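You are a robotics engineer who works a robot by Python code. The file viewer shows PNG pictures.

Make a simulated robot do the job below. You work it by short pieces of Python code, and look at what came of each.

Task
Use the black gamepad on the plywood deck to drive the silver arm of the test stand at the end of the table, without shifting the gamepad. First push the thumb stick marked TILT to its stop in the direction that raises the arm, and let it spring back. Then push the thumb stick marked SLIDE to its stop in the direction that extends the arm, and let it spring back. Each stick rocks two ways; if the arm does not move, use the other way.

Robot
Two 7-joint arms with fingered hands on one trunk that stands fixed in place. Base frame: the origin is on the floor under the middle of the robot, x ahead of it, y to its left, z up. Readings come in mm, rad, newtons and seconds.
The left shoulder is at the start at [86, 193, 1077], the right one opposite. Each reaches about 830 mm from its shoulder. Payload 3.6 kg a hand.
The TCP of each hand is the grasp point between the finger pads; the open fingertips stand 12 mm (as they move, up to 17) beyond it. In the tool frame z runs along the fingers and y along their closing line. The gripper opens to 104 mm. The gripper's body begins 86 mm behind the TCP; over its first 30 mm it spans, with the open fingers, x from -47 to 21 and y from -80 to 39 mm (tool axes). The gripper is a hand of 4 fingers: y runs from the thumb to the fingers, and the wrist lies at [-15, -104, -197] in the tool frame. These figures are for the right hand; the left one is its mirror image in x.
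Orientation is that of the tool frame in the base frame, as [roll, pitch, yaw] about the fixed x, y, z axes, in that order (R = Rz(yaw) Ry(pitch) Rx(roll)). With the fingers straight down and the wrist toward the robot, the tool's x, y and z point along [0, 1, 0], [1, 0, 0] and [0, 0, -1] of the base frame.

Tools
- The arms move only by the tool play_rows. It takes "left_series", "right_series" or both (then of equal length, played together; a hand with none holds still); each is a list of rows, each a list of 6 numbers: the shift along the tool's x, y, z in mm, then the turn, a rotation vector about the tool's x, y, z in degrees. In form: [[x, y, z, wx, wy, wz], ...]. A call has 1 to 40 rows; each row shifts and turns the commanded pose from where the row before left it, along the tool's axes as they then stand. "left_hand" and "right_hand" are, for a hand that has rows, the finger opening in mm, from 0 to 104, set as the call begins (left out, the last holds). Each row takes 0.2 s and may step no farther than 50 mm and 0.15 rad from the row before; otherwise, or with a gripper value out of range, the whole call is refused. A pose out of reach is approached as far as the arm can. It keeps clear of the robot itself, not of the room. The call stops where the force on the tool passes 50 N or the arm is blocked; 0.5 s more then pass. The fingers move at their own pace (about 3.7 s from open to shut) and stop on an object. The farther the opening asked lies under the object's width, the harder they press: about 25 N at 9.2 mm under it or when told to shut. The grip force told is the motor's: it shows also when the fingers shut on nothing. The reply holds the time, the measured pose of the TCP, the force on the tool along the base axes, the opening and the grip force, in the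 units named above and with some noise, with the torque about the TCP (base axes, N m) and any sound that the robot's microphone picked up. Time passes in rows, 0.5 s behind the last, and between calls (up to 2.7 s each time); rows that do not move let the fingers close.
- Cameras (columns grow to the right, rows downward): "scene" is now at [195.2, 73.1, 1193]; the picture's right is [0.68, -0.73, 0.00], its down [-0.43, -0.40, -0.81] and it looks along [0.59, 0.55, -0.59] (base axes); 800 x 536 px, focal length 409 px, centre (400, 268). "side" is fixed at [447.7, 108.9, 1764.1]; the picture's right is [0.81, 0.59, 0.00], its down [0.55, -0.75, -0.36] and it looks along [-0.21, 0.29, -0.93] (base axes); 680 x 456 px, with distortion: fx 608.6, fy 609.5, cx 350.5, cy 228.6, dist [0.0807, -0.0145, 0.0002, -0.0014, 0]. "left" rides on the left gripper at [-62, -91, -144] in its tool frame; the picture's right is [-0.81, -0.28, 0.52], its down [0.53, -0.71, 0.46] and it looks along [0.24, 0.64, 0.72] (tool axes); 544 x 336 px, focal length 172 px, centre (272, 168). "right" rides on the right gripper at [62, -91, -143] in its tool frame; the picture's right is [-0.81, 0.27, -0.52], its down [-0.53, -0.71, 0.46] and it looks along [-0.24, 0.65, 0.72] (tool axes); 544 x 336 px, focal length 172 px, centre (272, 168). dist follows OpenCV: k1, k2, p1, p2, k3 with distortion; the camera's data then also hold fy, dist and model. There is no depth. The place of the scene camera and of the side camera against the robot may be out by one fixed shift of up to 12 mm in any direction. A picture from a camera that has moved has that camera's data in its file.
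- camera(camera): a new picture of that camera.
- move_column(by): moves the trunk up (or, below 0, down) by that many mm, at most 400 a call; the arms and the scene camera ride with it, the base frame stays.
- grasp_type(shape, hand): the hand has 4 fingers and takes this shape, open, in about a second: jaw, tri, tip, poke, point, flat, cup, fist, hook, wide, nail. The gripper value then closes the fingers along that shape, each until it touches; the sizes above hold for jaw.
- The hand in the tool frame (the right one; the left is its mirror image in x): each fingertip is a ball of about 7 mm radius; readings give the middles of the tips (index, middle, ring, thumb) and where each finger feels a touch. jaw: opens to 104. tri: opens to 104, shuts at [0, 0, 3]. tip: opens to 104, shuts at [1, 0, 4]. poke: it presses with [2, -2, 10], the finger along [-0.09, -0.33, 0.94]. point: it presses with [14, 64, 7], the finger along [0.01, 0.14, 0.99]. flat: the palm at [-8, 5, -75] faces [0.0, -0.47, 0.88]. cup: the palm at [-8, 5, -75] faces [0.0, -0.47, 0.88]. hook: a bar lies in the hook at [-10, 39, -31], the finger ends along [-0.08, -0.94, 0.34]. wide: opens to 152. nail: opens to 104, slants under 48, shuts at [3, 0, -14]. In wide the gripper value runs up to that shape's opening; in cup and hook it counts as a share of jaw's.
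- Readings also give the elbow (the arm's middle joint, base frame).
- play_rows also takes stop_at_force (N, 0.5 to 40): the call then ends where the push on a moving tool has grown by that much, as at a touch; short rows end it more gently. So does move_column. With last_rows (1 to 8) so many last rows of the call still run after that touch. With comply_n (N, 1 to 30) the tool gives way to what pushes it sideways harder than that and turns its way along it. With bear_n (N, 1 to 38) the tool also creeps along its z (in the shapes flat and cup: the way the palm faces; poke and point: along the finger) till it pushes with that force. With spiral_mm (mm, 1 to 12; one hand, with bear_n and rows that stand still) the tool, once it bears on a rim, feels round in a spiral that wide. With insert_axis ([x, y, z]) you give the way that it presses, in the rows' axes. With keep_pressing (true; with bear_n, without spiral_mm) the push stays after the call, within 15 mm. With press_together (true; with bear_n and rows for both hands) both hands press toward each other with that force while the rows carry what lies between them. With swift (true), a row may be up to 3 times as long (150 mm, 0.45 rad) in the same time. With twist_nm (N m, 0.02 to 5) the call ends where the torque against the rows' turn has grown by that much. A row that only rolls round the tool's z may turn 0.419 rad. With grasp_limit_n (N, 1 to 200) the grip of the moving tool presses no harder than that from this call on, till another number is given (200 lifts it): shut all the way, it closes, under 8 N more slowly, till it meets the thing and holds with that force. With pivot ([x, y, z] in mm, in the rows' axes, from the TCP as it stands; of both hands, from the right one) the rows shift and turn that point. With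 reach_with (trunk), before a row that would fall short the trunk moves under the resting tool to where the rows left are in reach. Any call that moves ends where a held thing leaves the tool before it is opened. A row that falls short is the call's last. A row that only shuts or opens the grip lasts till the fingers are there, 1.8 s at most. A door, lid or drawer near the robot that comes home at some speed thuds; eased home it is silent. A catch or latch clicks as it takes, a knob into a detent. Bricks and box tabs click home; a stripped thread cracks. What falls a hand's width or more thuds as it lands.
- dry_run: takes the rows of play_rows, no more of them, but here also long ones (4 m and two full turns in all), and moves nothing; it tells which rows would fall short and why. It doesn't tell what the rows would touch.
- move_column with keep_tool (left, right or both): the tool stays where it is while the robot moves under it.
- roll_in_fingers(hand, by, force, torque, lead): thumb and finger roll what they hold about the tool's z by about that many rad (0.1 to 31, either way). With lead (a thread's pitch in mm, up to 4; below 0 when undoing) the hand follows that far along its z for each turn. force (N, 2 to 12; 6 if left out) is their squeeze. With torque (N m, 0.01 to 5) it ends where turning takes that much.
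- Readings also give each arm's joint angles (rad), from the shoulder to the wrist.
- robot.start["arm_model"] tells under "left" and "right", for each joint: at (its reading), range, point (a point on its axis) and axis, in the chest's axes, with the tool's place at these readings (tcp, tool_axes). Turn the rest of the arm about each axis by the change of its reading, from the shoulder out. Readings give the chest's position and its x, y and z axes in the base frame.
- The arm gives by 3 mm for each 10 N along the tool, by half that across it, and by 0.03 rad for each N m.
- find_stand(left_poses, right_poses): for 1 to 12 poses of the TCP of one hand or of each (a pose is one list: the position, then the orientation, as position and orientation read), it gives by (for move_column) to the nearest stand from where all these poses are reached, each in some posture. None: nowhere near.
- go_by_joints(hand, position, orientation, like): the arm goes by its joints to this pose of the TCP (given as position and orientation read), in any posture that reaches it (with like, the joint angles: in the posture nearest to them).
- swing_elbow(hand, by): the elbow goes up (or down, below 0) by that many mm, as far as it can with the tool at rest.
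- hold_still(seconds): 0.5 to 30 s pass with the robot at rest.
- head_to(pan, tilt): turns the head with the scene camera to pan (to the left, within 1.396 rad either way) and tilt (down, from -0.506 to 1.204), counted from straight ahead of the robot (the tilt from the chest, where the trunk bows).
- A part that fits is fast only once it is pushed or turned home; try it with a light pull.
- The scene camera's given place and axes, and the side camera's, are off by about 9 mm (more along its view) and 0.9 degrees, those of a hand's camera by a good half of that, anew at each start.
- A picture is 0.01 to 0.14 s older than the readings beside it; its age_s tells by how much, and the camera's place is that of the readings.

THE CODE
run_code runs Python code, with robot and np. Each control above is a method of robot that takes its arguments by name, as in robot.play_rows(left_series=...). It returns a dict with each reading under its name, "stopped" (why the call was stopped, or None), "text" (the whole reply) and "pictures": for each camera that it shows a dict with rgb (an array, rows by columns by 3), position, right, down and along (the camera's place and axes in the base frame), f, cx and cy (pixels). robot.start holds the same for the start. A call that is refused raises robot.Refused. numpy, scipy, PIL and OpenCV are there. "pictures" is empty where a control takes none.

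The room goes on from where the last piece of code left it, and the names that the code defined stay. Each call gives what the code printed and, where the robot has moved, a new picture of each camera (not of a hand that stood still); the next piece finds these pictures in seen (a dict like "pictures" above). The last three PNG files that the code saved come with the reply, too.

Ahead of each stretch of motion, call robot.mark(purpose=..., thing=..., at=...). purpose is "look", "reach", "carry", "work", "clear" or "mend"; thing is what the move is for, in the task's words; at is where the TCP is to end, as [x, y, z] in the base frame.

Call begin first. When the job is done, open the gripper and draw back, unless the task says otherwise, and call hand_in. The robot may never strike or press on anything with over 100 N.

Request:
begin()

```text
The code runs in /workdir/runs/start0.
time_s: 0.0
left_position: [288.2, 409.0, 1110.6]
left_orientation: [-3.141, 0.0, 1.57]
left_force: [0.0, -0.2, 0.1]
left_moment: [0.03, -0.01, -0.01]
left_gripper_width: 103.8
left_grasp_force: 0.0
left_shape: jaw
left_fingertips: [[-6.3, 58.3, 2.5], [10.8, 58.9, 4.6], [27.9, 60.3, 0.7], [-0.6, -58.5, 2.3]]
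left_joint angles: [-0.026, 1.388, 1.756, 2.135, 1.798, -2.011, 0.424]
left_elbow: [64.6, 505.8, 1056.8]
right_position: [576.9, 39.6, 1124.3]
right_orientation: [3.139, -0.001, 1.57]
right_force: [-0.7, 0.5, -0.3]
right_moment: [0.05, -0.01, 0.01]
right_gripper_width: 103.7
right_grasp_force: 0.0
right_shape: jaw
right_fingertips: [[6.3, 57.8, 3.1], [-11.5, 59.1, 4.5], [-28.4, 58.2, 0.1], [-0.2, -58.8, 1.8]]
right_joint angles: [2.616, 0.192, -1.407, 1.346, -1.785, 1.651, -2.012]
right_elbow: [364.9, -222.2, 1218.9]
trunk travel left (down, up): [-307.0, 230.0]
chest position: [68.2, -1.3, 1088.3]
chest axes: [[0.8298, 0.0, -0.558], [0.0, 1.0, 0.0], [0.558, 0.0, 0.8298]]
head pan, tilt: [0.749, 0.634]
at 0 s; pictures: scene, right, left, side
```

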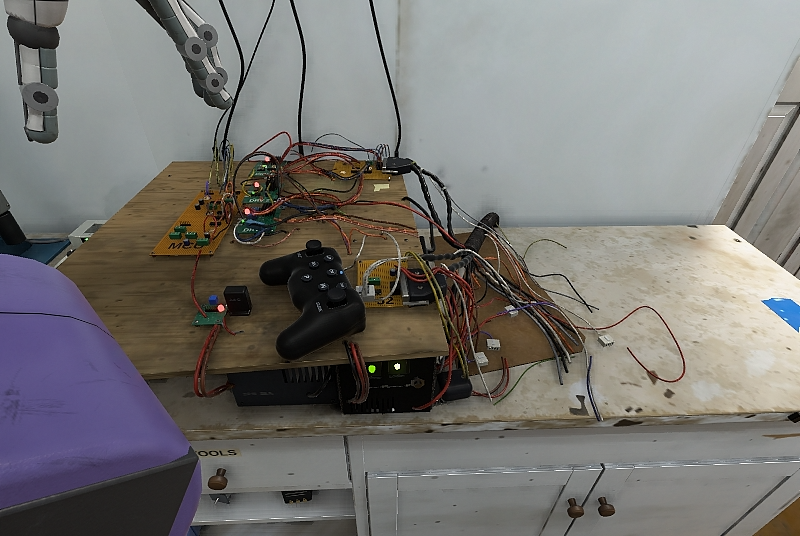

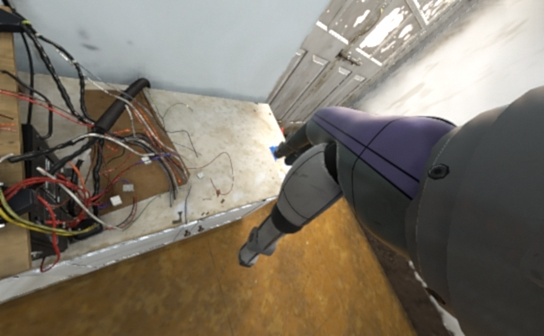

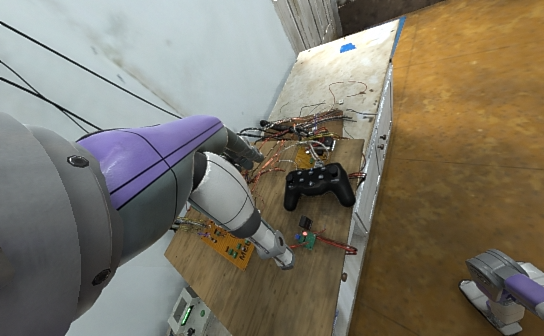

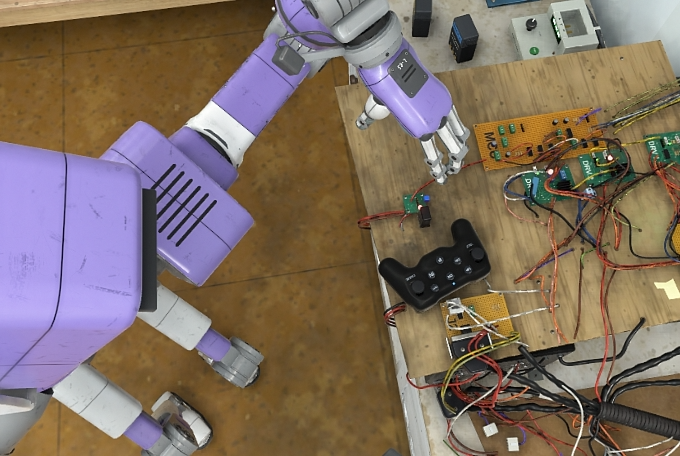

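```python
from PIL import Image
import cv2
print(robot.start.keys())
P=robot.start['pictures']
for k,v in P.items():
    print(k,{a:(b if a!='rgb' else b.shape) for a,b in v.items()})
def crop(pic,box,s,name):
    im=Image.fromarray(pic['rgb']).crop(box)
    im=im.resize((im.width*s,im.height*s),Image.LANCZOS); im.save(name)
crop(P['scene'],(240,220,400,370),6,'a.png')
crop(P['side'],(365,200,515,330),7,'b.png')
crop(P['left'],(270,140,370,230),8,'c.png')
print(robot.start['arm_model'])
```

```text
dict_keys(['stopped', 'text', 'time_s', 'left_position', 'left_orientation', 'left_force', 'left_moment', 'left_gripper_width', 'left_grasp_force', 'left_shape', 'left_fingertips', 'left_joint angles', 'left_elbow', 'right_position', 'right_orientation', 'right_force', 'right_moment', 'right_gripper_width', 'right_grasp_force', 'right_shape', 'right_fingertips', 'right_joint angles', 'right_elbow', 'trunk travel left (down, up)', 'chest position', 'chest axes', 'head pan, tilt', 'pictures', 'arm_model'])
scene {'position': array([ 195.2,   73.1, 1193. ]), 'right': array([ 0.6807, -0.7326,  0.    ]), 'down': array([-0.4334, -0.4027, -0.8062]), 'along': array([ 0.5906,  0.5487, -0.5917]), 'f': 408.6, 'cx': 400.0, 'cy': 268.0, 'age_s': 0.037, 'rgb': (536, 800, 3)}
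right {'position': array([ 485.9,  100.5, 1266.1]), 'right': array([ 0.2739, -0.8122,  0.515 ]), 'down': array([-0.714 , -0.5306, -0.4568]), 'along': array([ 0.6443, -0.2426, -0.7252]), 'f': 172.5, 'cx': 272.0, 'cy': 168.0, 'age_s': 0.035, 'rgb': (336, 544, 3)}
left {'position': array([ 196.2,  346.1, 1252. ]), 'right': array([-0.2748, -0.8099, -0.5183]), 'down': array([-0.7129,  0.5333, -0.4553]), 'along': array([ 0.6452,  0.2444, -0.7239]), 'f': 172.5, 'cx': 272.0, 'cy': 168.0, 'age_s': 0.032, 'rgb': (336, 544, 3)}
side {'position': array([ 447.7,  108.9, 1764.1]), 'right': array([0.8074, 0.5901, 0.    ]), 'down': array([ 0.5505, -0.7532, -0.3601]), 'along': array([-0.2125,  0.2907, -0.9329]), 'f': 608.6, 'cx': 350.5, 'cy': 228.6, 'fy': 609.5, 'dist': array([ 0.0807, -0.0145,  0.0002, -0.0014,  0.    ]), 'model': 'radial', 'age_s': 0.042, 'rgb': (456, 680, 3)}
{'left': {'at': [-0.02548, 1.38684, 1.75615, 2.13471, 1.79751, -2.0101, 0.42481], 'range': [[-1.15192, 2.96706], [-0.40143, 2.56563], [-2.56563, 2.56563], [0.03491, 2.51327], [-2.86234, 2.86234], [-2.00713, 2.00713], [-3.00197, 3.00197]], 'point': [[20.0, 124.6, 0.0], [20.0, 192.6, 0.0], [19.6, 284.6, -17.1], [13.9, 504.6, -28.8], [-0.9, 497.2, 66.5], [-26.8, 424.1, 246.3], [25.1, 424.1, 228.3]], 'axis': [[0.0, -1.0, 0.0], [0.9997, 0.0, -0.0254], [0.0047, -0.9831, 0.1829], [0.9872, 0.0337, 0.1561], [0.1324, 0.3735, -0.9181], [-0.1349, -0.9109, -0.39], [-0.9451, 0.0, 0.3269]], 'slides': [False, False, False, False, False, False, False], 'tcp': [169.9, 409.1, 140.9], 'tool_axes': [[0.0002, 1.0, 0.0005], [0.8298, -0.0005, 0.558], [0.558, 0.0003, -0.8298]]}, 'right': {'at': [2.61607, 0.19129, -1.40639, 1.34513, -1.7846, 1.65038, -2.01167], 'range': [[-1.15192, 2.96706], [-0.40143, 2.56563], [-2.56563, 2.56563], [0.03491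, 2.51327], [-2.86234, 2.86234], [-2.00713, 2.00713], [-3.00197, 3.00197]], 'point': [[20.0, -124.6, 0.0], [20.0, -192.6, 0.0], [66.1, -210.4, 79.5], [172.3, -223.7, 272.1], [192.5, -152.4, 334.1], [205.0, 24.2, 418.0], [257.0, 24.2, 400.0]], 'axis': [[0.0, -1.0, 0.0], [0.865, 0.0, -0.5017], [0.4926, -0.1902, 0.8492], [-0.869, -0.1607, 0.468], [0.064, 0.9014, 0.4282], [-0.2951, 0.427, -0.8548], [0.9452, -0.0002, -0.3264]], 'slides': [False, False, False, False, False, False, False], 'tcp': [401.8, 39.1, 312.7], 'tool_axes': [[0.0002, 1.0, 0.0002], [0.8295, -0.0003, 0.5585], [0.5585, 0.0, -0.8295]]}}
at 0 s; pictures: a.png, b.png, c.png
```

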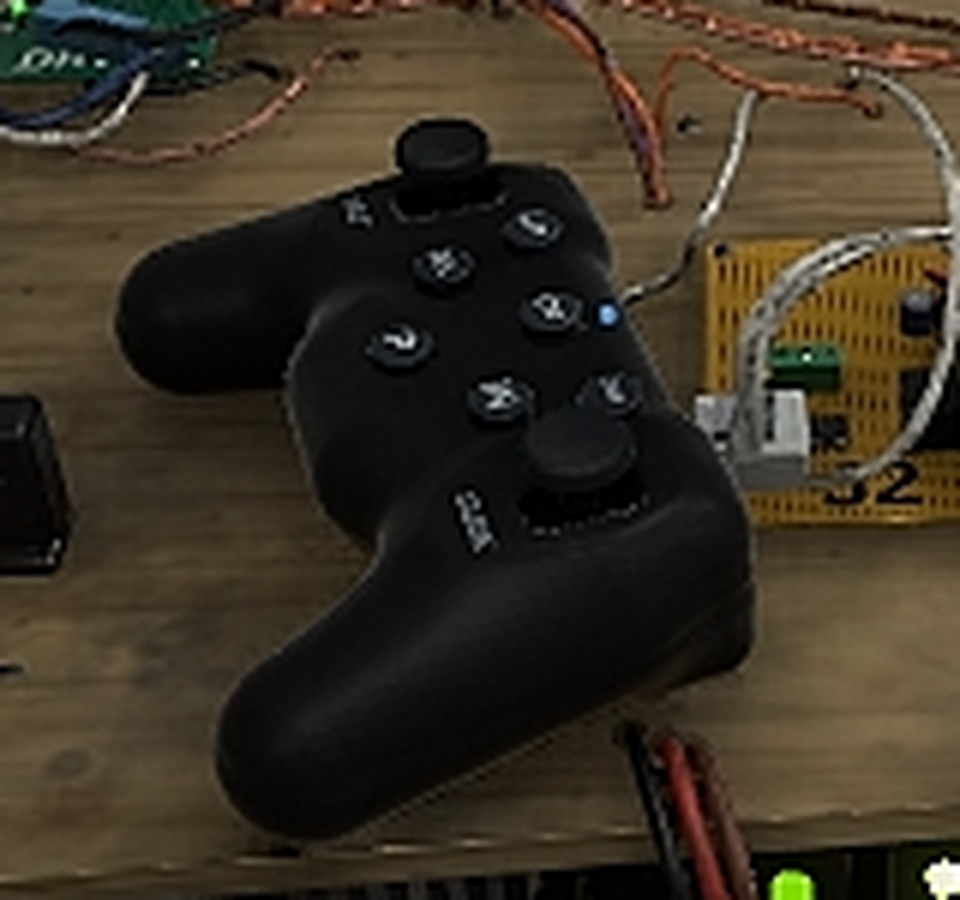

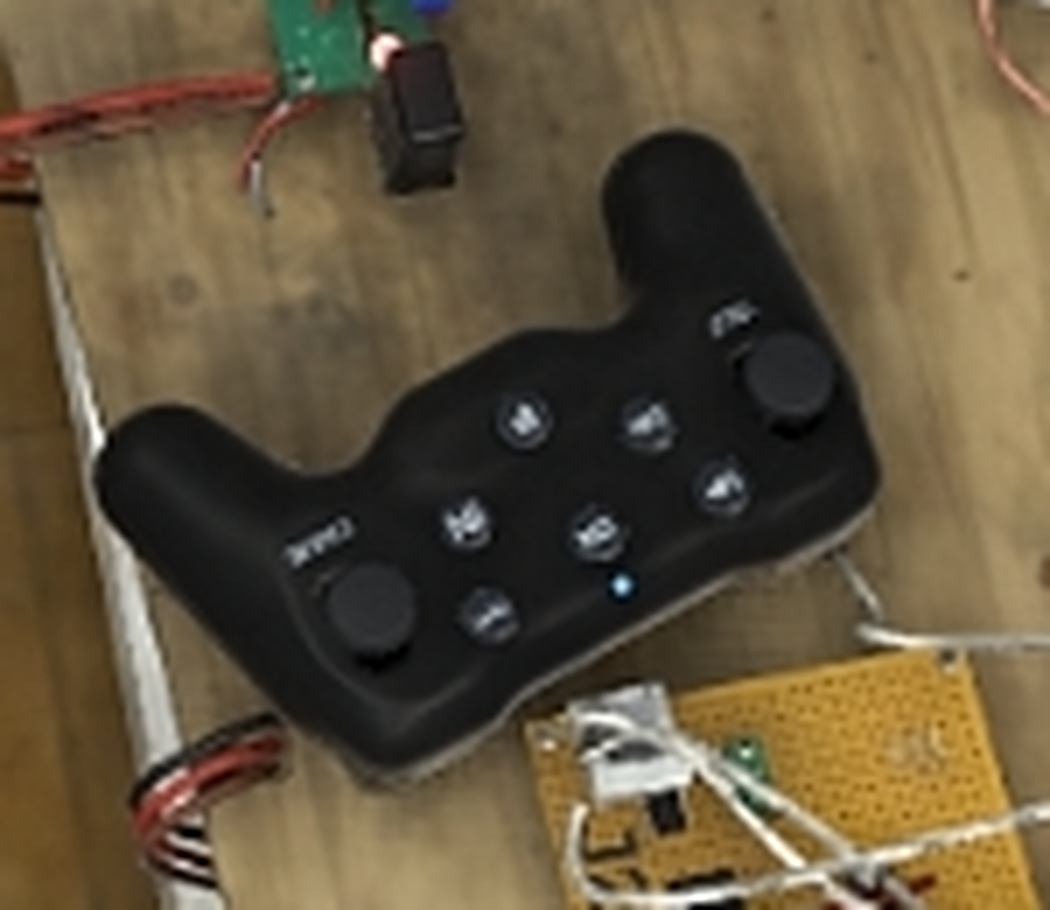

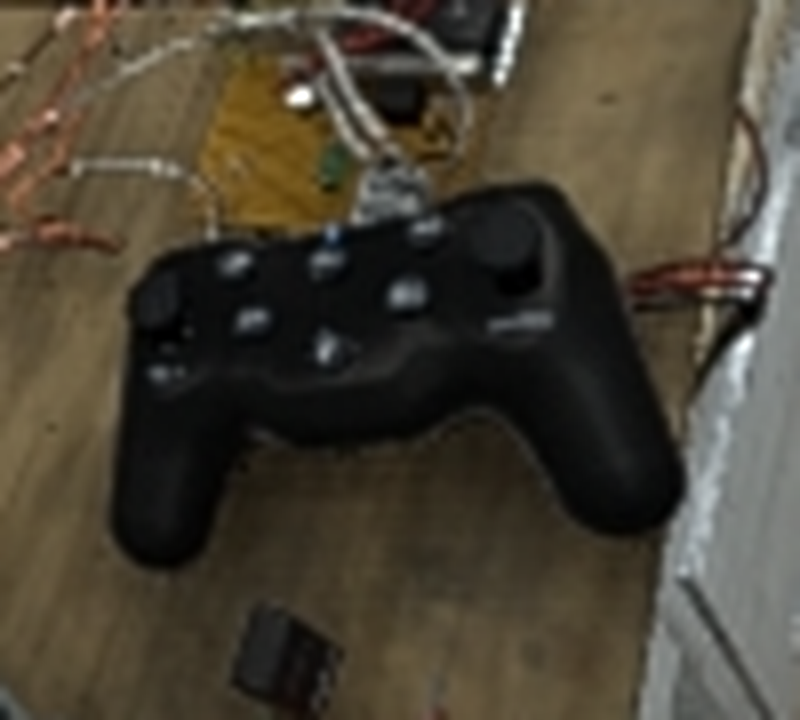

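```python
def ray(pic,u,v):
    if 'dist' in pic:
        K=np.array([[pic['f'],0,pic['cx']],[0,pic['fy'],pic['cy']],[0,0,1.]])
        x,y=cv2.undistortPoints(np.array([[[u,v]]],float),K,np.array(pic['dist'])).ravel()
    else:
        x,y=(u-pic['cx'])/pic['f'],(v-pic['cy'])/pic['f']
    d=np.array(pic['along'])+x*np.array(pic['right'])+y*np.array(pic['down'])
    return np.array(pic['position'],float),d/np.linalg.norm(d)
def proj(pic,p):
    q=np.array(p,float)-pic['position']
    x,y,z=q@pic['right'],q@pic['down'],q@pic['along']
    x/=z;y/=z
    if 'dist' in pic:
        k1,k2,p1,p2,k3=pic['dist'];r2=x*x+y*y
        c=1+k1*r2+k2*r2*r2+k3*r2**3
        x,y=x*c+2*p1*x*y+p2*(r2+2*x*x),y*c+p1*(r2+2*y*y)+2*p2*x*y
        return np.array([pic['cx']+pic['f']*x,pic['cy']+pic['fy']*y])
    return np.array([pic['cx']+pic['f']*x,pic['cy']+pic['f']*y])
def tri(rays):
    A=np.zeros((3,3));b=np.zeros(3)
    for o,d in rays:
        M=np.eye(3)-np.outer(d,d);A+=M;b+=M@o
    p=np.linalg.solve(A,b)
    return p,[round(float(np.linalg.norm(np.cross(p-o,d))),1) for o,d in rays]
sc=lambda x,y:(240+x/6,220+y/6)
sd=lambda x,y:(365+x/7,200+y/7)
lf=lambda x,y:(270+x/8,140+y/8)
F={'tilt':(sc(441,143),sd(789,372),lf(155,298)),
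'slide':(sc(581,443),sd(371,604),lf(505,232)),
'led':(sc(609,315),sd(622,584),lf(333,238)),
'b1':(sc(400,342),sd(524,419),lf(328,349)),
'b2':(sc(443,262),sd(646,420),lf(252,320)),
'b3':(sc(532,224),sd(722,486),lf(235,263)),
'b4':(sc(551,306),sd(595,531),lf(327,261)),
'b5':(sc(499,396),sd(466,522),lf(407,294)),
'b6':(sc(613,389),sd(489,612),lf(427,229))}
for k,(a,b,c) in F.items():
    R=[ray(P['scene'],*a),ray(P['side'],*b),ray(P['left'],*c)]
    p,e=tri(R)
    print(k,p.round(1),e,'|',tri(R[:2])[0].round(1),tri(R[:2])[1],tri([R[0],R[2]])[0].round(1),tri(R[1:])[0].round(1))
def crop2(pic,box,s,name,g=0.5):
    a=(pic['rgb']/255.)**g*255
    im=Image.fromarray(a.astype(np.uint8)).crop(box)
    im=im.resize((im.width*s,im.height*s),Image.BICUBIC); im.save(name)
def avg(cam,n=6):
    ps=[robot.camera(camera=cam)['pictures'][cam] for i in range(n)]
    q=dict(ps[-1]); q['rgb']=np.mean([p['rgb'].astype(float) for p in ps],0).round().astype(np.uint8); return q
S0=avg('scene');D0=avg('side');L0=avg('left')
crop2(S0,(280,230,370,320),11,'a.png')
crop2(D0,(395,230,500,315),10,'b.png')
crop(D0,(340,0,680,120),3,'c.png')
```

```text
tilt [428.9 433.3 928.9] [4.4, 12.7, 10.0] | [431.8 447.3 917.5] [5.5, 5.5] [424.  422.3 933.1] [426.5 431.1 940.6]
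slide [386.5 340.9 930.9] [6.0, 12.9, 8.8] | [389.6 353.6 916.1] [6.4, 6.4] [384.3 332.5 932.1] [383.7 340.9 947. ]
led [424.6 380.2 915. ] [4.6, 12.2, 8.8] | [428.1 392.2 903.4] [6.0, 6.0] [421.  371.4 917.8] [421.8 379.5 927. ]
b1 [389.6 396.3 920.5] [4.8, 12.2, 9.1] | [392.1 409.9 907.3] [5.3, 5.3] [386.4 387.  923.5] [387.4 394.5 934.7]
b2 [410.5 411.2 920.2] [4.7, 12.1, 9.0] | [413.1 424.2 908.3] [5.6, 5.6] [407.2 401.8 923.1] [407.9 409.3 933.3]
b3 [430.4 408.2 920.4] [4.6, 12.1, 9.2] | [433.5 421.1 908.6] [5.5, 5.5] [426.2 398.6 923.8] [427.8 406.6 932.6]
b4 [414.6 384.4 920.9] [4.8, 12.3, 8.8] | [417.8 396.7 908.9] [6.0, 6.0] [411.5 375.6 923.2] [411.7 383.4 933.7]
b5 [391.8 370.5 920.8] [5.1, 12.3, 8.9] | [394.7 383.5 907.1] [5.6, 5.6] [388.8 361.7 923.3] [389.4 369.5 935.3]
b6 [406.  356.7 921.5] [5.3, 12.6, 8.7] | [409.5 369.  908.2] [6.3, 6.3] [403.2 348.2 923.5] [403.2 356.4 935.5]
at 0 s; pictures: a.png, b.png, c.png
```

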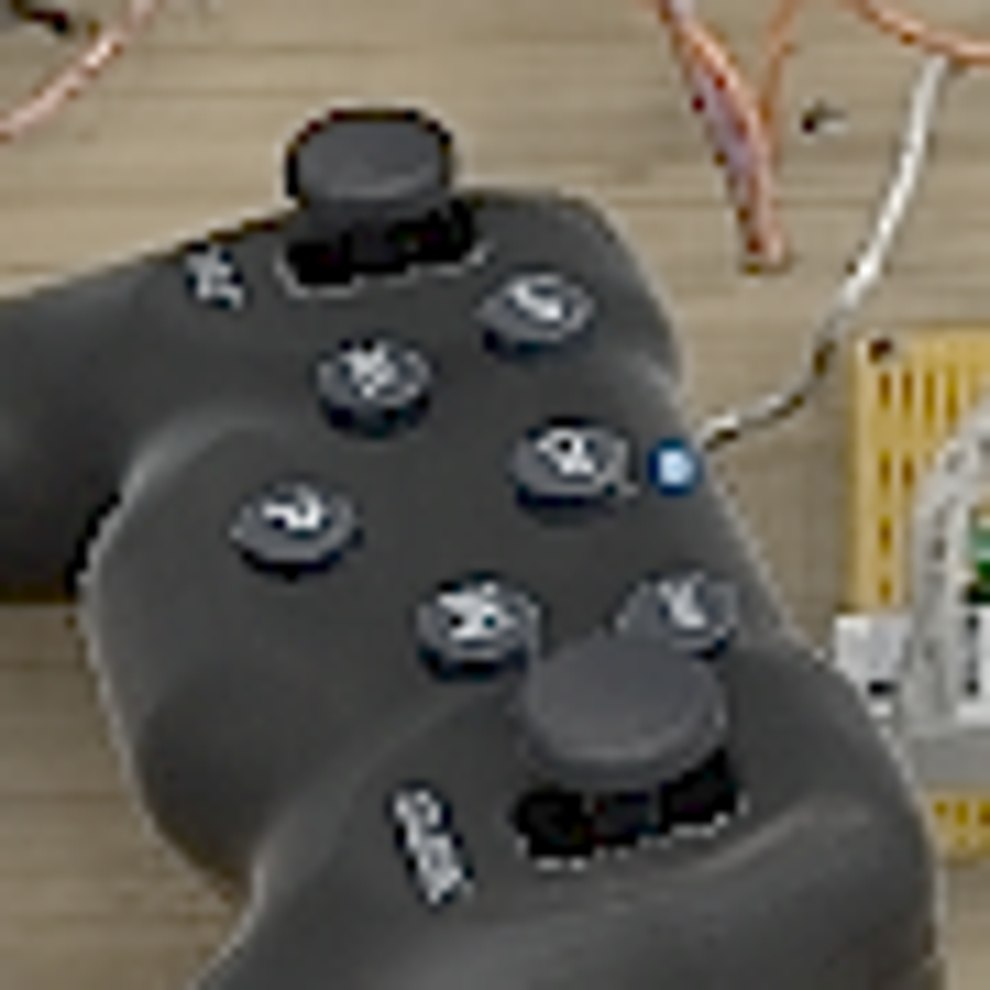

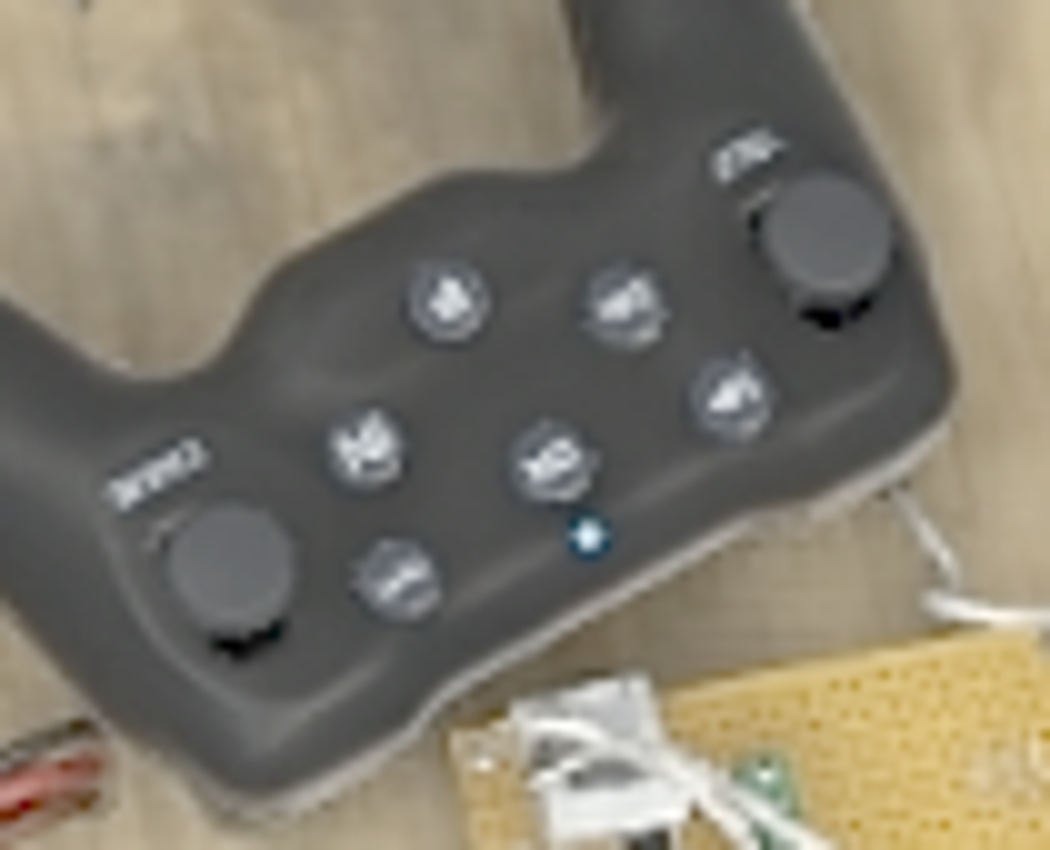

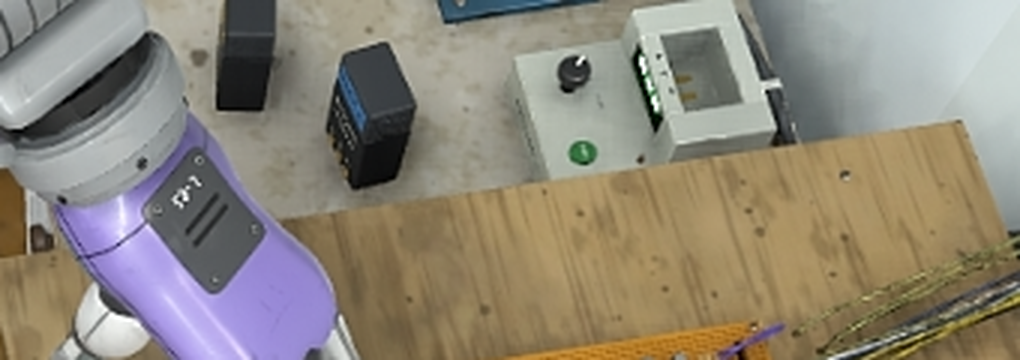

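```python
robot.mark(purpose="look",thing="test stand and gamepad",at=list(robot.start['left_position']))
r=robot.head_to(pan=1.3,tilt=0.5)
print(r['text'])
```

```text
time_s: 1.4
left_position: [288.1, 409.0, 1110.7]
left_orientation: [-3.141, 0.0, 1.57]
left_force: [-0.8, 0.0, 0.0]
left_moment: [0.01, 0.0, 0.01]
left_gripper_width: 103.8
left_grasp_force: 0.1
left_shape: jaw
left_fingertips: [[-6.3, 58.3, 2.5], [10.8, 58.9, 4.6], [27.9, 60.3, 0.7], [-0.6, -58.5, 2.3]]
left_joint angles: [-0.026, 1.388, 1.756, 2.135, 1.798, -2.011, 0.424]
left_elbow: [64.6, 505.8, 1056.8]
right_position: [576.9, 39.6, 1124.3]
right_orientation: [3.139, -0.001, 1.57]
right_force: [-0.3, -0.7, 0.1]
right_moment: [0.01, -0.02, -0.05]
right_gripper_width: 103.7
right_grasp_force: 0.1
right_shape: jaw
right_fingertips: [[6.3, 57.8, 3.1], [-11.5, 59.1, 4.5], [-28.4, 58.2, 0.1], [-0.2, -58.8, 1.8]]
right_joint angles: [2.616, 0.192, -1.407, 1.346, -1.785, 1.651, -2.012]
right_elbow: [364.9, -222.2, 1218.9]
trunk travel left (down, up): [-307.0, 230.0]
chest position: [68.1, -1.3, 1088.3]
chest axes: [[0.8298, 0.0, -0.558], [0.0, 1.0, 0.0], [0.558, 0.0, 0.8298]]
head pan, tilt: [1.302, 0.499]
at 1 s; pictures: scene, side
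```

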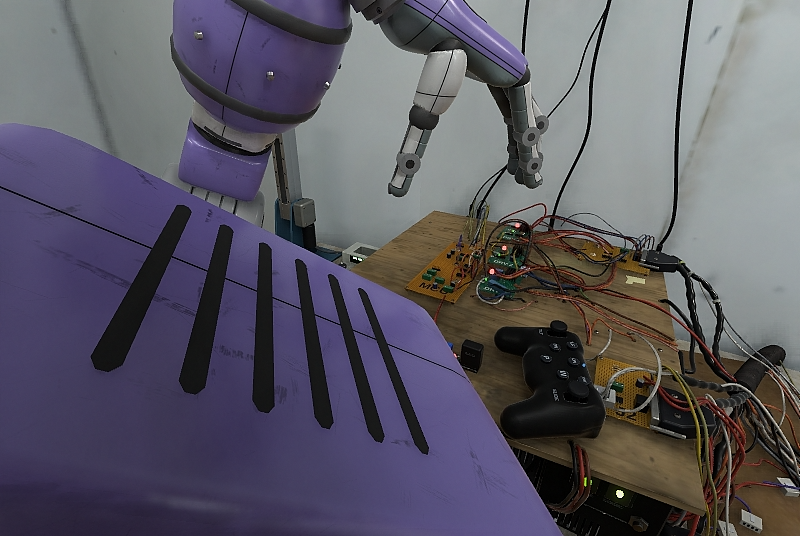

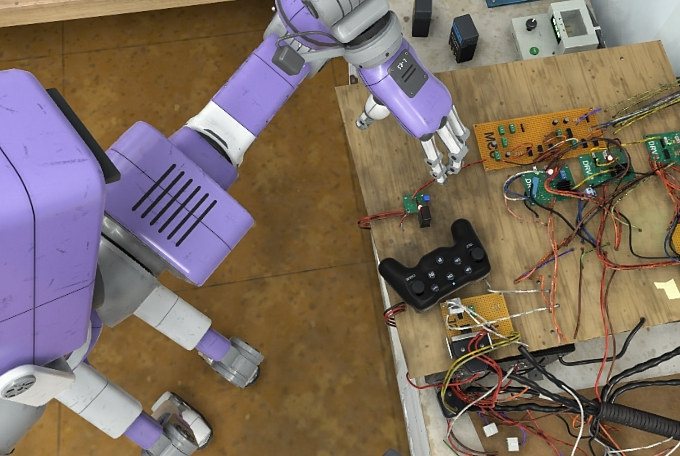

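```python
S1=avg('scene')
print({a:b for a,b in S1.items() if a!='rgb'})
crop2(S1,(230,100,400,290),6,'a.png',0.7)
crop2(S1,(370,0,570,210),5,'b.png',0.7)
crop2(D0,(330,70,490,200),7,'c.png',1)
for uv in [(283,135),(300,210),(325,252),(342,254)]:
    o,d=ray(S1,*uv); print(uv,d.round(3),[(o+d*(y-o[1])/d[1]).round() for y in (800,900,1000,1100)])
for uv in [(488,7),(540,0)]:
    o,d=ray(D0,*uv); print(uv,[(o+d*(z-o[2])/d[2]).round() for z in (780,800,820)])
```

```text
{'position': array([ 146.5,  108.7, 1207.8]), 'right': array([ 0.964 , -0.2658,  0.    ]), 'down': array([-0.1273, -0.4616, -0.8779]), 'along': array([ 0.2334,  0.8463, -0.4788]), 'f': 408.6, 'cx': 400.0, 'cy': 268.0, 'age_s': 0.045}
(283, 135) [-0.001  0.984 -0.177] [array([ 146.,  800., 1083.]), array([ 146.,  900., 1065.]), array([ 146., 1000., 1047.]), array([ 145., 1100., 1029.])]
(300, 210) [ 0.015  0.94  -0.341] [array([157., 800., 957.]), array([159., 900., 921.]), array([ 161., 1000.,  885.]), array([ 162., 1100.,  848.])]
(325, 252) [ 0.06   0.898 -0.437] [array([193., 800., 871.]), array([200., 900., 823.]), array([ 206., 1000.,  774.]), array([ 213., 1100.,  725.])]
(342, 254) [ 0.1    0.89  -0.444] [array([224., 800., 863.]), array([235., 900., 813.]), array([ 246., 1000.,  763.]), array([ 258., 1100.,  713.])]
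(488, 7) [array([166., 957., 780.]), array([172., 940., 800.]), array([178., 923., 820.])]
(540, 0) [array([ 241., 1031.,  780.]), array([ 245., 1012.,  800.]), array([249., 993., 820.])]
at 1 s; pictures: a.png, b.png, c.png
```

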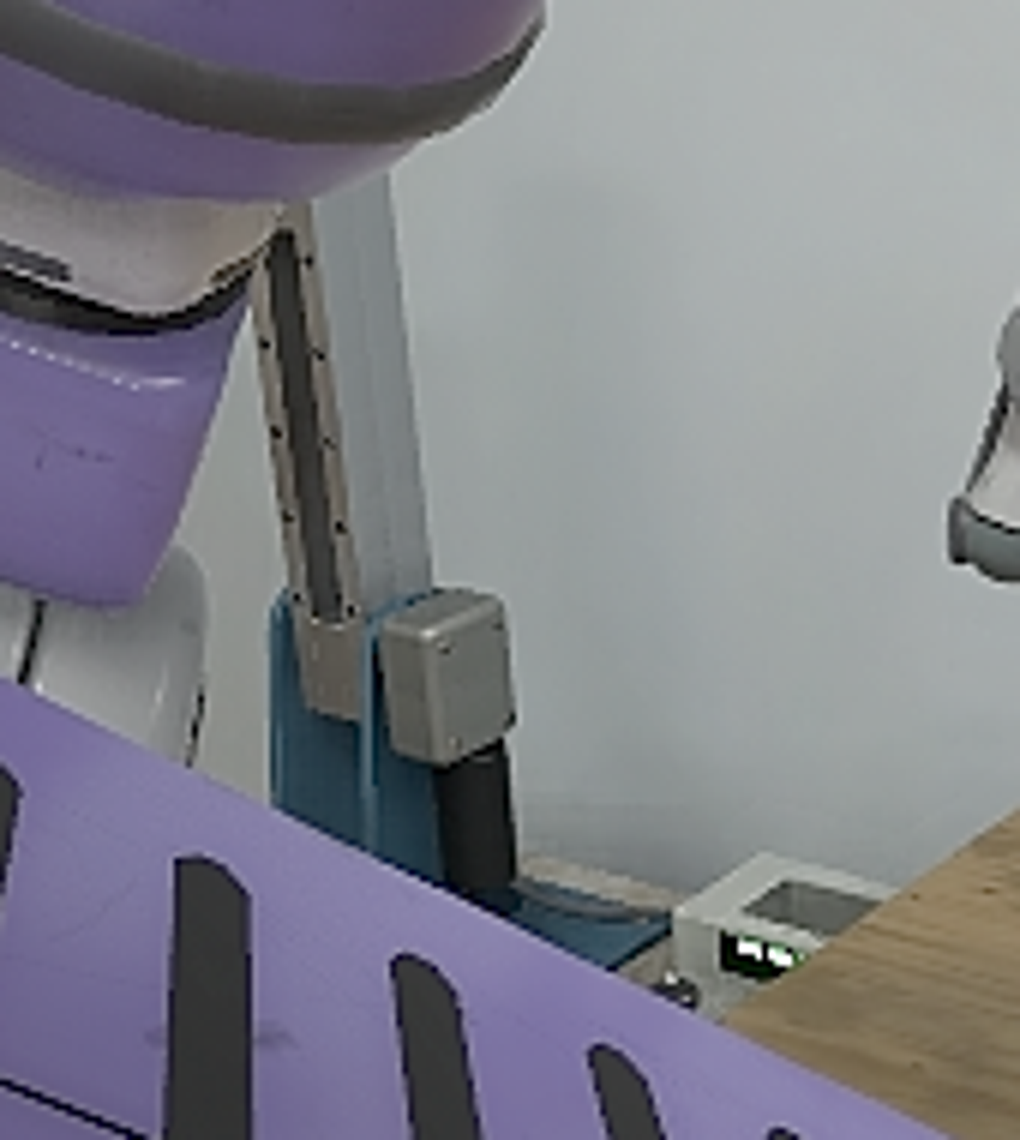

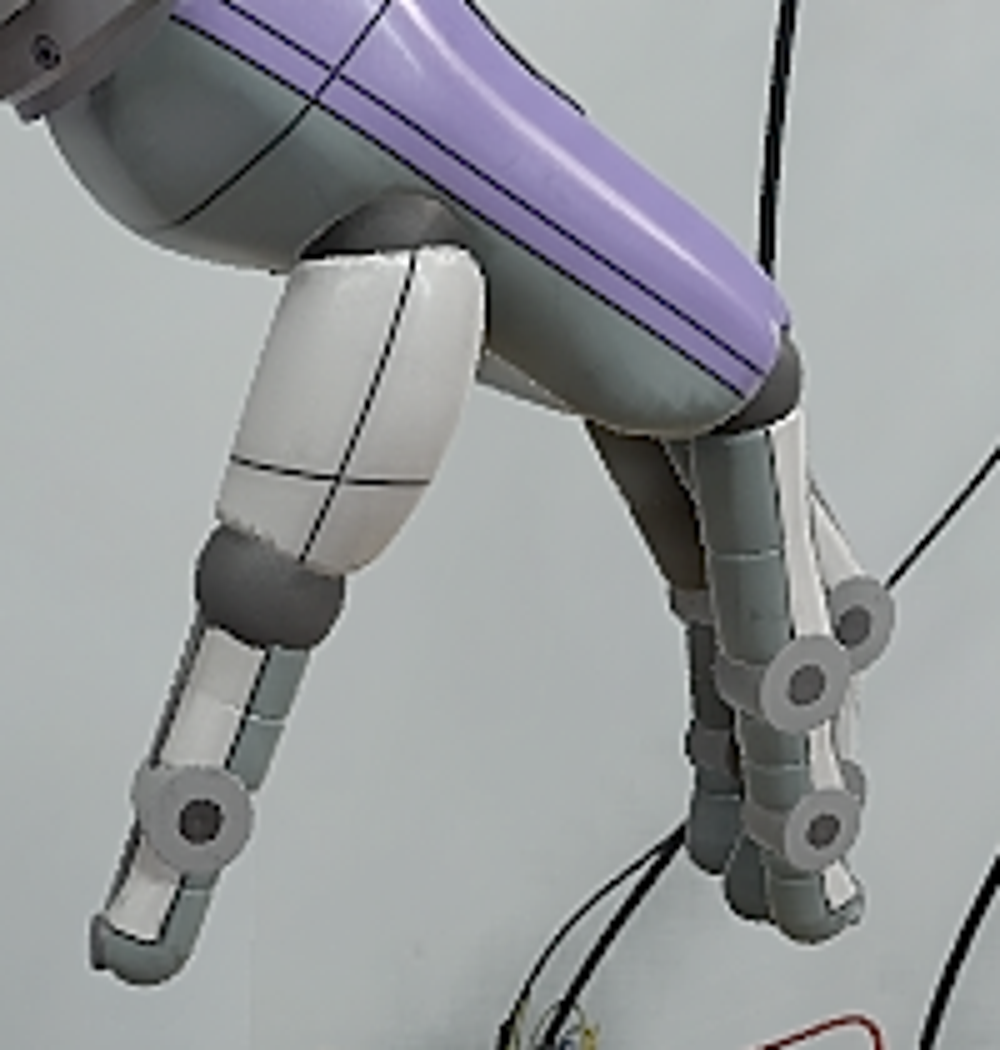

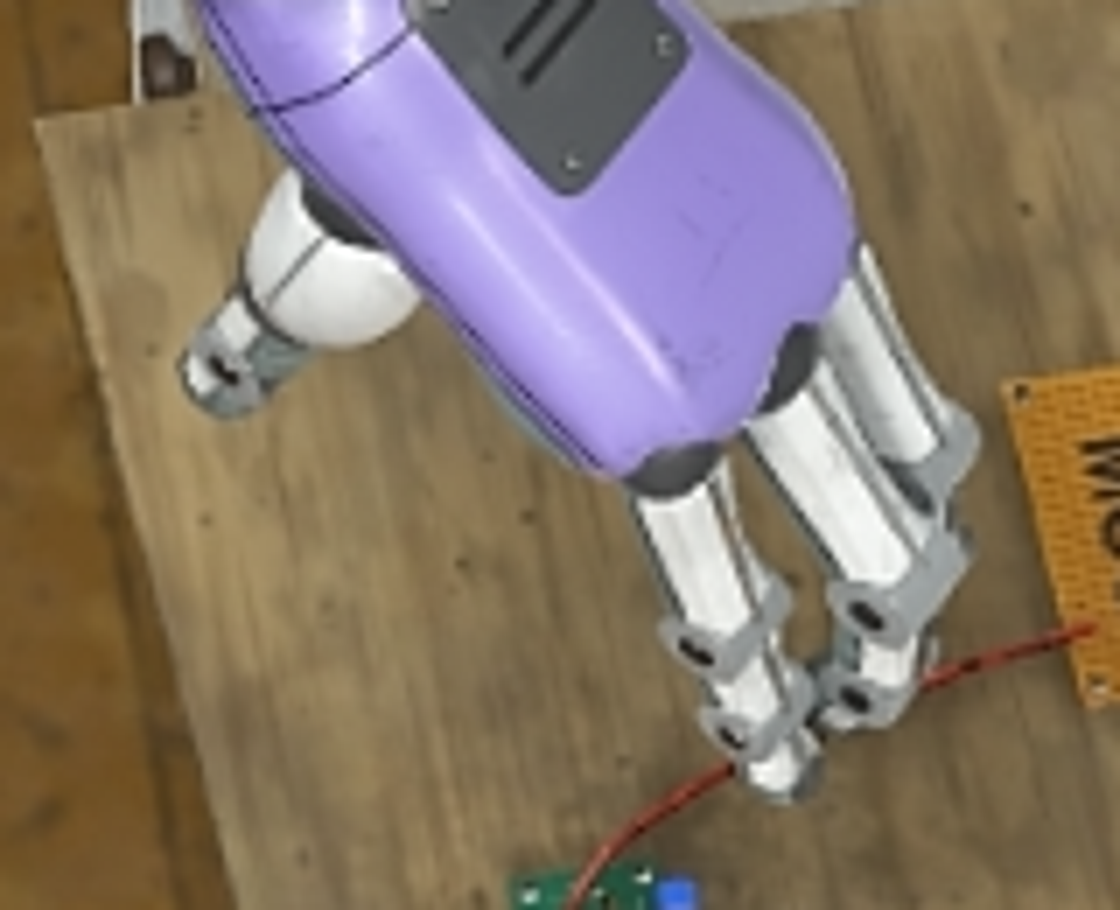

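```python
from scipy.spatial.transform import Rotation as Rot
from PIL import ImageDraw
def pose(r,h='left'):
    return np.array(r[h+'_position'],float),Rot.from_euler('xyz',r[h+'_orientation']).as_matrix()
def tips(r,h='left'):
    p,R=pose(r,h); return p+np.array(r[h+'_fingertips'])@R.T
def view(pic,box,s,name=None,g=0.7,pts=(),uvs=()):
    a=(pic['rgb']/255.)**g*255
    im=Image.fromarray(a.astype(np.uint8)).crop(box)
    im=im.resize((im.width*s,im.height*s),Image.BICUBIC)
    d=ImageDraw.Draw(im)
    for uv in [proj(pic,p) for p in pts]+list(uvs):
        x,y=(uv[0]-box[0])*s,(uv[1]-box[1])*s
        d.line([x-8,y,x+8,y],fill=(255,0,0),width=2);d.line([x,y-8,x,y+8],fill=(255,0,0),width=2)
    if name: im.save(name)
    return im
r0=robot.start; r1=r
T0=tips(r0);print(T0)
for n,pic in (('S0',S0),('S1',S1),('D0',D0),('L0',L0)):
    print(n,[proj(pic,t).round(1) for t in T0])
view(S0,(0,30,260,160),5,'a.png',pts=T0)
view(L0,(220,120,370,290),6,'b.png',pts=T0)
view(S1,(520,310,620,410),10,'c.png',g=0.5)
```

```text
[[ 346.49347278  402.65357734 1108.06544874]
 [ 347.1058451   419.75309511 1105.96509351]
 [ 348.52177295  436.85197299 1109.86426311]
 [ 229.69818792  408.44658638 1108.33467064]]
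S0 [array([223.5, 102.5]), array([214.4, 101.2]), array([204.8,  92.3]), array([ 43.2, 136.8])]
S1 [array([536.5, 180.4]), array([526.1, 177.2]), array([518.2, 167.7]), array([400.7, 189.5])]
D0 [array([428.1, 194. ]), array([436.3, 184.4]), array([445.7, 173.1]), array([351.1, 138.9])]
L0 [array([262. , 158.8]), array([252.2, 166.6]), array([239.8, 171.5]), array([290.1, 259.6])]
at 1 s; pictures: a.png, b.png, c.png
```

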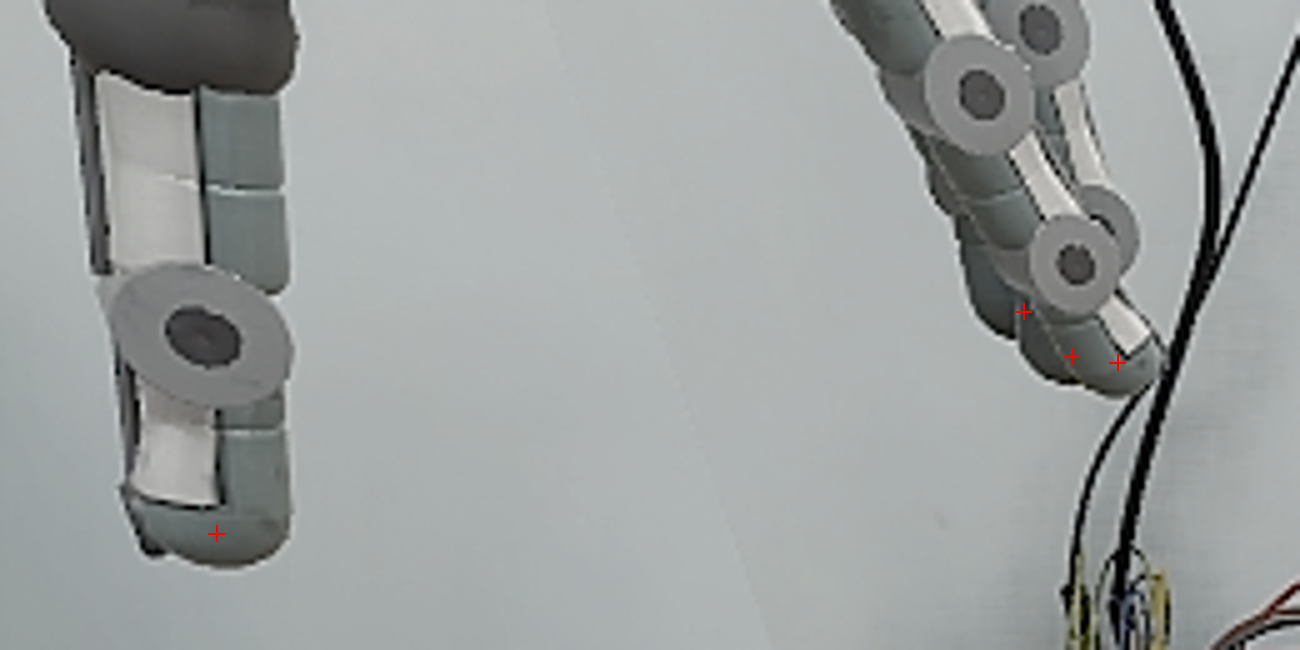

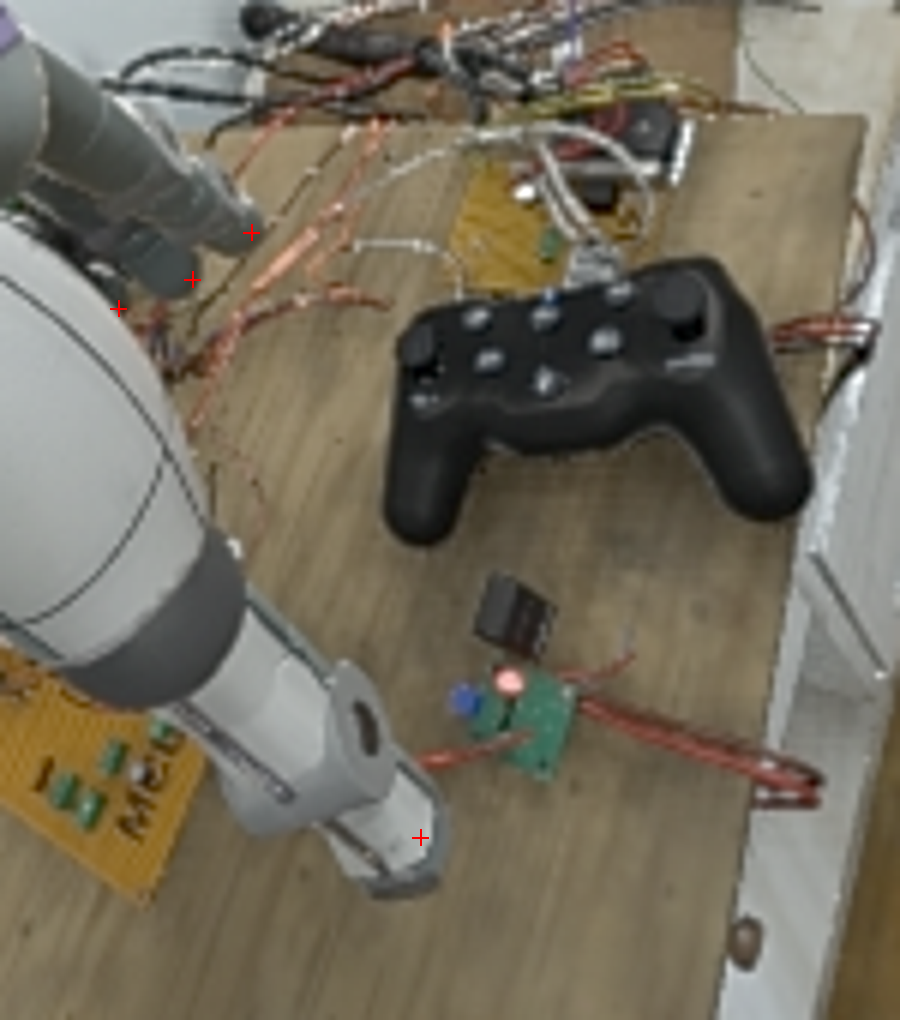

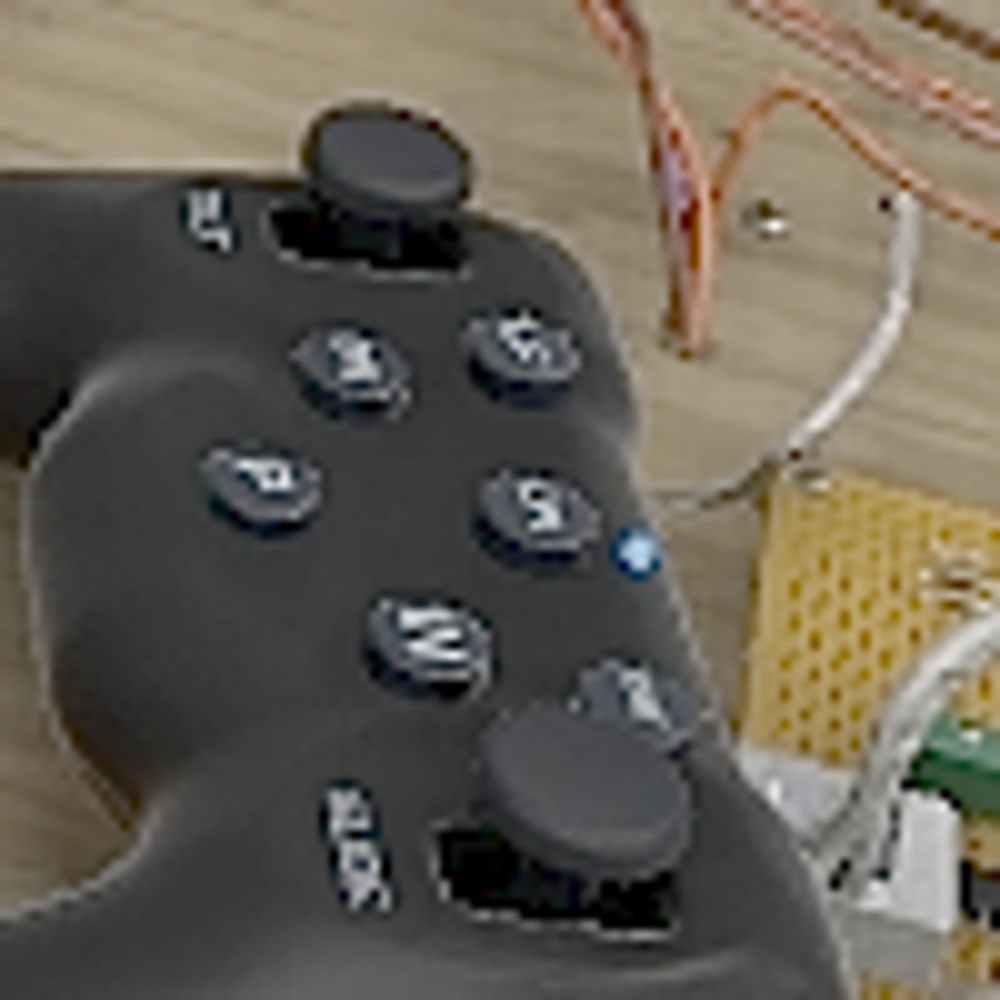

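```python
from scipy.optimize import least_squares
OBS=[] # (cam, pic, name or known point, uv, sigma)
for k,(a,b,c) in F.items():
    OBS+= [('scene',S0,k,a,0.5),('side',D0,k,b,0.5),('left',L0,k,c,0.5)]
s1=lambda x,y:(520+x/10,310+y/10)
for k,uv in dict(tilt=s1(388,153),slide=s1(586,778),led=s1(636,552),b1=s1(262,480),b2=s1(352,364),b3=s1(522,346),b4=s1(538,510),b5=s1(430,637),b6=s1(638,699)).items():
    OBS.append(('scene',S1,k,uv,0.5))
OBS+=[('scene',S1,T0[3],(398.5,188),1.5),('scene',S1,T0[0],(532,179.5),1.5),('scene',S0,T0[3],(42.5,130),2.5),('scene',S0,T0[0],(222,100.5),1.5),
('side',D0,T0[3],(362,124.5),1.5),('side',D0,T0[0],(441.5,178.5),1.5),
('left',L0,T0[3],(287.5,261),1.5),('left',L0,T0[0],(258.5,157),1.5),('left',L0,T0[1],(248.5,165),1.5)]
CAMS=['scene','side','left']
def adj(pic,c):
    q=dict(pic); M=np.array([pic['right'],pic['down'],pic['along']]).T
    M2=M@Rot.from_rotvec(np.radians(c[3:6])).as_matrix()
    q['position']=np.array(pic['position'])+M@c[:3]
    q['right'],q['down'],q['along']=M2.T
    return q
def bundle(OBS):
    names=sorted({o[2] for o in OBS if isinstance(o[2],str)})
    x0=[np.zeros(18)]
    for n in names: x0.append(tri([ray(o[1],*o[3]) for o in OBS if isinstance(o[2],str) and o[2]==n])[0])
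    x0=np.concatenate(x0)
    sig=np.array([8,8,10,.6,.6,.6]*2+[3,3,4,.35,.35,.35])
    def res(x):
        out=[x[:18]/sig]
        for cam,pic,k,uv,s in OBS:
            i=CAMS.index(cam)
            p=x[18+3*names.index(k):][:3] if isinstance(k,str) else k
            out.append((proj(adj(pic,x[6*i:6*i+6]),p)-uv)/s)
        return np.concatenate(out)
    s=least_squares(res,x0)
    sd_=np.sqrt(np.diag(np.linalg.inv(s.jac.T@s.jac)))
    C={c:s.x[6*i:6*i+6] for i,c in enumerate(CAMS)}
    X={n:s.x[18+3*i:21+3*i] for i,n in enumerate(names)}
    print('cost',s.cost,len(s.fun))
    for c in C: print(c,C[c].round(2))
    for i,n in enumerate(names): print(n,X[n].round(1),sd_[18+3*i:21+3*i].round(1))
    return C,X
C,X=bundle(OBS)
l=X['tilt']-X['slide'];print(np.linalg.norm(l));l[2]=0;l/=np.linalg.norm(l);f=np.array([l[1],-l[0],0]);print(f,np.degrees(np.arctan2(f[1],f[0])))
def Rtool(yaw,pitch=0,roll=0):
    R0=np.array([[0,1,0],[1,0,0],[0,0,-1.]]).T
    return Rot.from_euler('z',yaw,degrees=True).as_matrix()@Rot.from_euler('y',-pitch,degrees=True).as_matrix()@Rot.from_euler('x',roll,degrees=True).as_matrix()@R0
def rows_between(poses):
    out=[]
    for (p0,R0),(p1,R1) in zip(poses[:-1],poses[1:]):
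        out.append([float(v) for v in list(R0.T@(p1-p0))+list(np.degrees(Rot.from_matrix(R0.T@R1).as_rotvec()))])
    return out
for yaw,pitch in [(0,0),(0,10),(-25,10),(-15,15)]:
    R=Rtool(yaw,pitch);up=np.array([0,0,1.])
    ps=[pose(r1)]+[(p,R) for p in [X['tilt']-22*f+40*up,X['tilt']-22*f,X['tilt']+22*f,X['slide']-22*f+30*up,X['slide']-22*f,X['slide']+22*f]]
    print(yaw,pitch,robot.dry_run(left_series=rows_between(ps))['text'])
```

```text
cost 10.935895114022664 108
scene [-0.37  3.16 -1.9   0.27  0.53 -0.41]
side [-7.72  9.72  5.56 -0.55 -0.46 -0.03]
left [ 2.35  0.92  3.15 -0.13  0.31  0.08]
b1 [386.8 384.8 920. ] [1.2 1.6 1.5]
b2 [407.3 399.  920.1] [1.3 1.6 1.6]
b3 [426.9 396.4 920.4] [1.4 1.7 1.6]
b4 [411.8 372.9 920.4] [1.3 1.6 1.6]
b5 [389.3 359.5 919.9] [1.2 1.5 1.5]
b6 [403.7 346.1 920.4] [1.3 1.5 1.6]
led [421.8 368.7 915.4] [1.4 1.6 1.6]
slide [384.3 331.  928.9] [1.2 1.4 1.5]
tilt [425.1 421.1 929.2] [1.3 1.7 1.6]
98.95158109523109
[ 0.91112628 -0.41212729  0.        ] -24.338537814113565
0 0 every row is in reach
left fingertips at the last pose, as now bent (base frame): [[463.0, 316.0, 925.0], [464.0, 333.0, 924.0], [465.0, 350.0, 928.0], [346.0, 322.0, 926.0]]
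0 10 left hand would fall short: row 4, 5, 6 (row 4: joint 4 at its end (1 is at the shoulder); short by 21.0 mm and 0.0 rad; the last pose is in reach with the trunk moved by -100.0 mm; with reach_with the robot looks for a place from which the rows are in reach)
left fingertips at the last pose, as now bent (base frame): [[463.0, 316.0, 935.0], [464.0, 333.0, 935.0], [464.0, 350.0, 939.0], [347.0, 322.0, 916.0]]
-25 10 every row is in reach
left fingertips at the last pose, as now bent (base frame): [[455.0, 292.0, 936.0], [463.0, 307.0, 935.0], [470.0, 322.0, 939.0], [353.0, 346.0, 916.0]]
-15 15 every row is in reach
left fingertips at the last pose, as now bent (base frame): [[458.0, 302.0, 940.0], [464.0, 318.0, 940.0], [468.0, 334.0, 944.0], [350.0, 337.0, 911.0]]
at 1 s; pictures: scene, side
```

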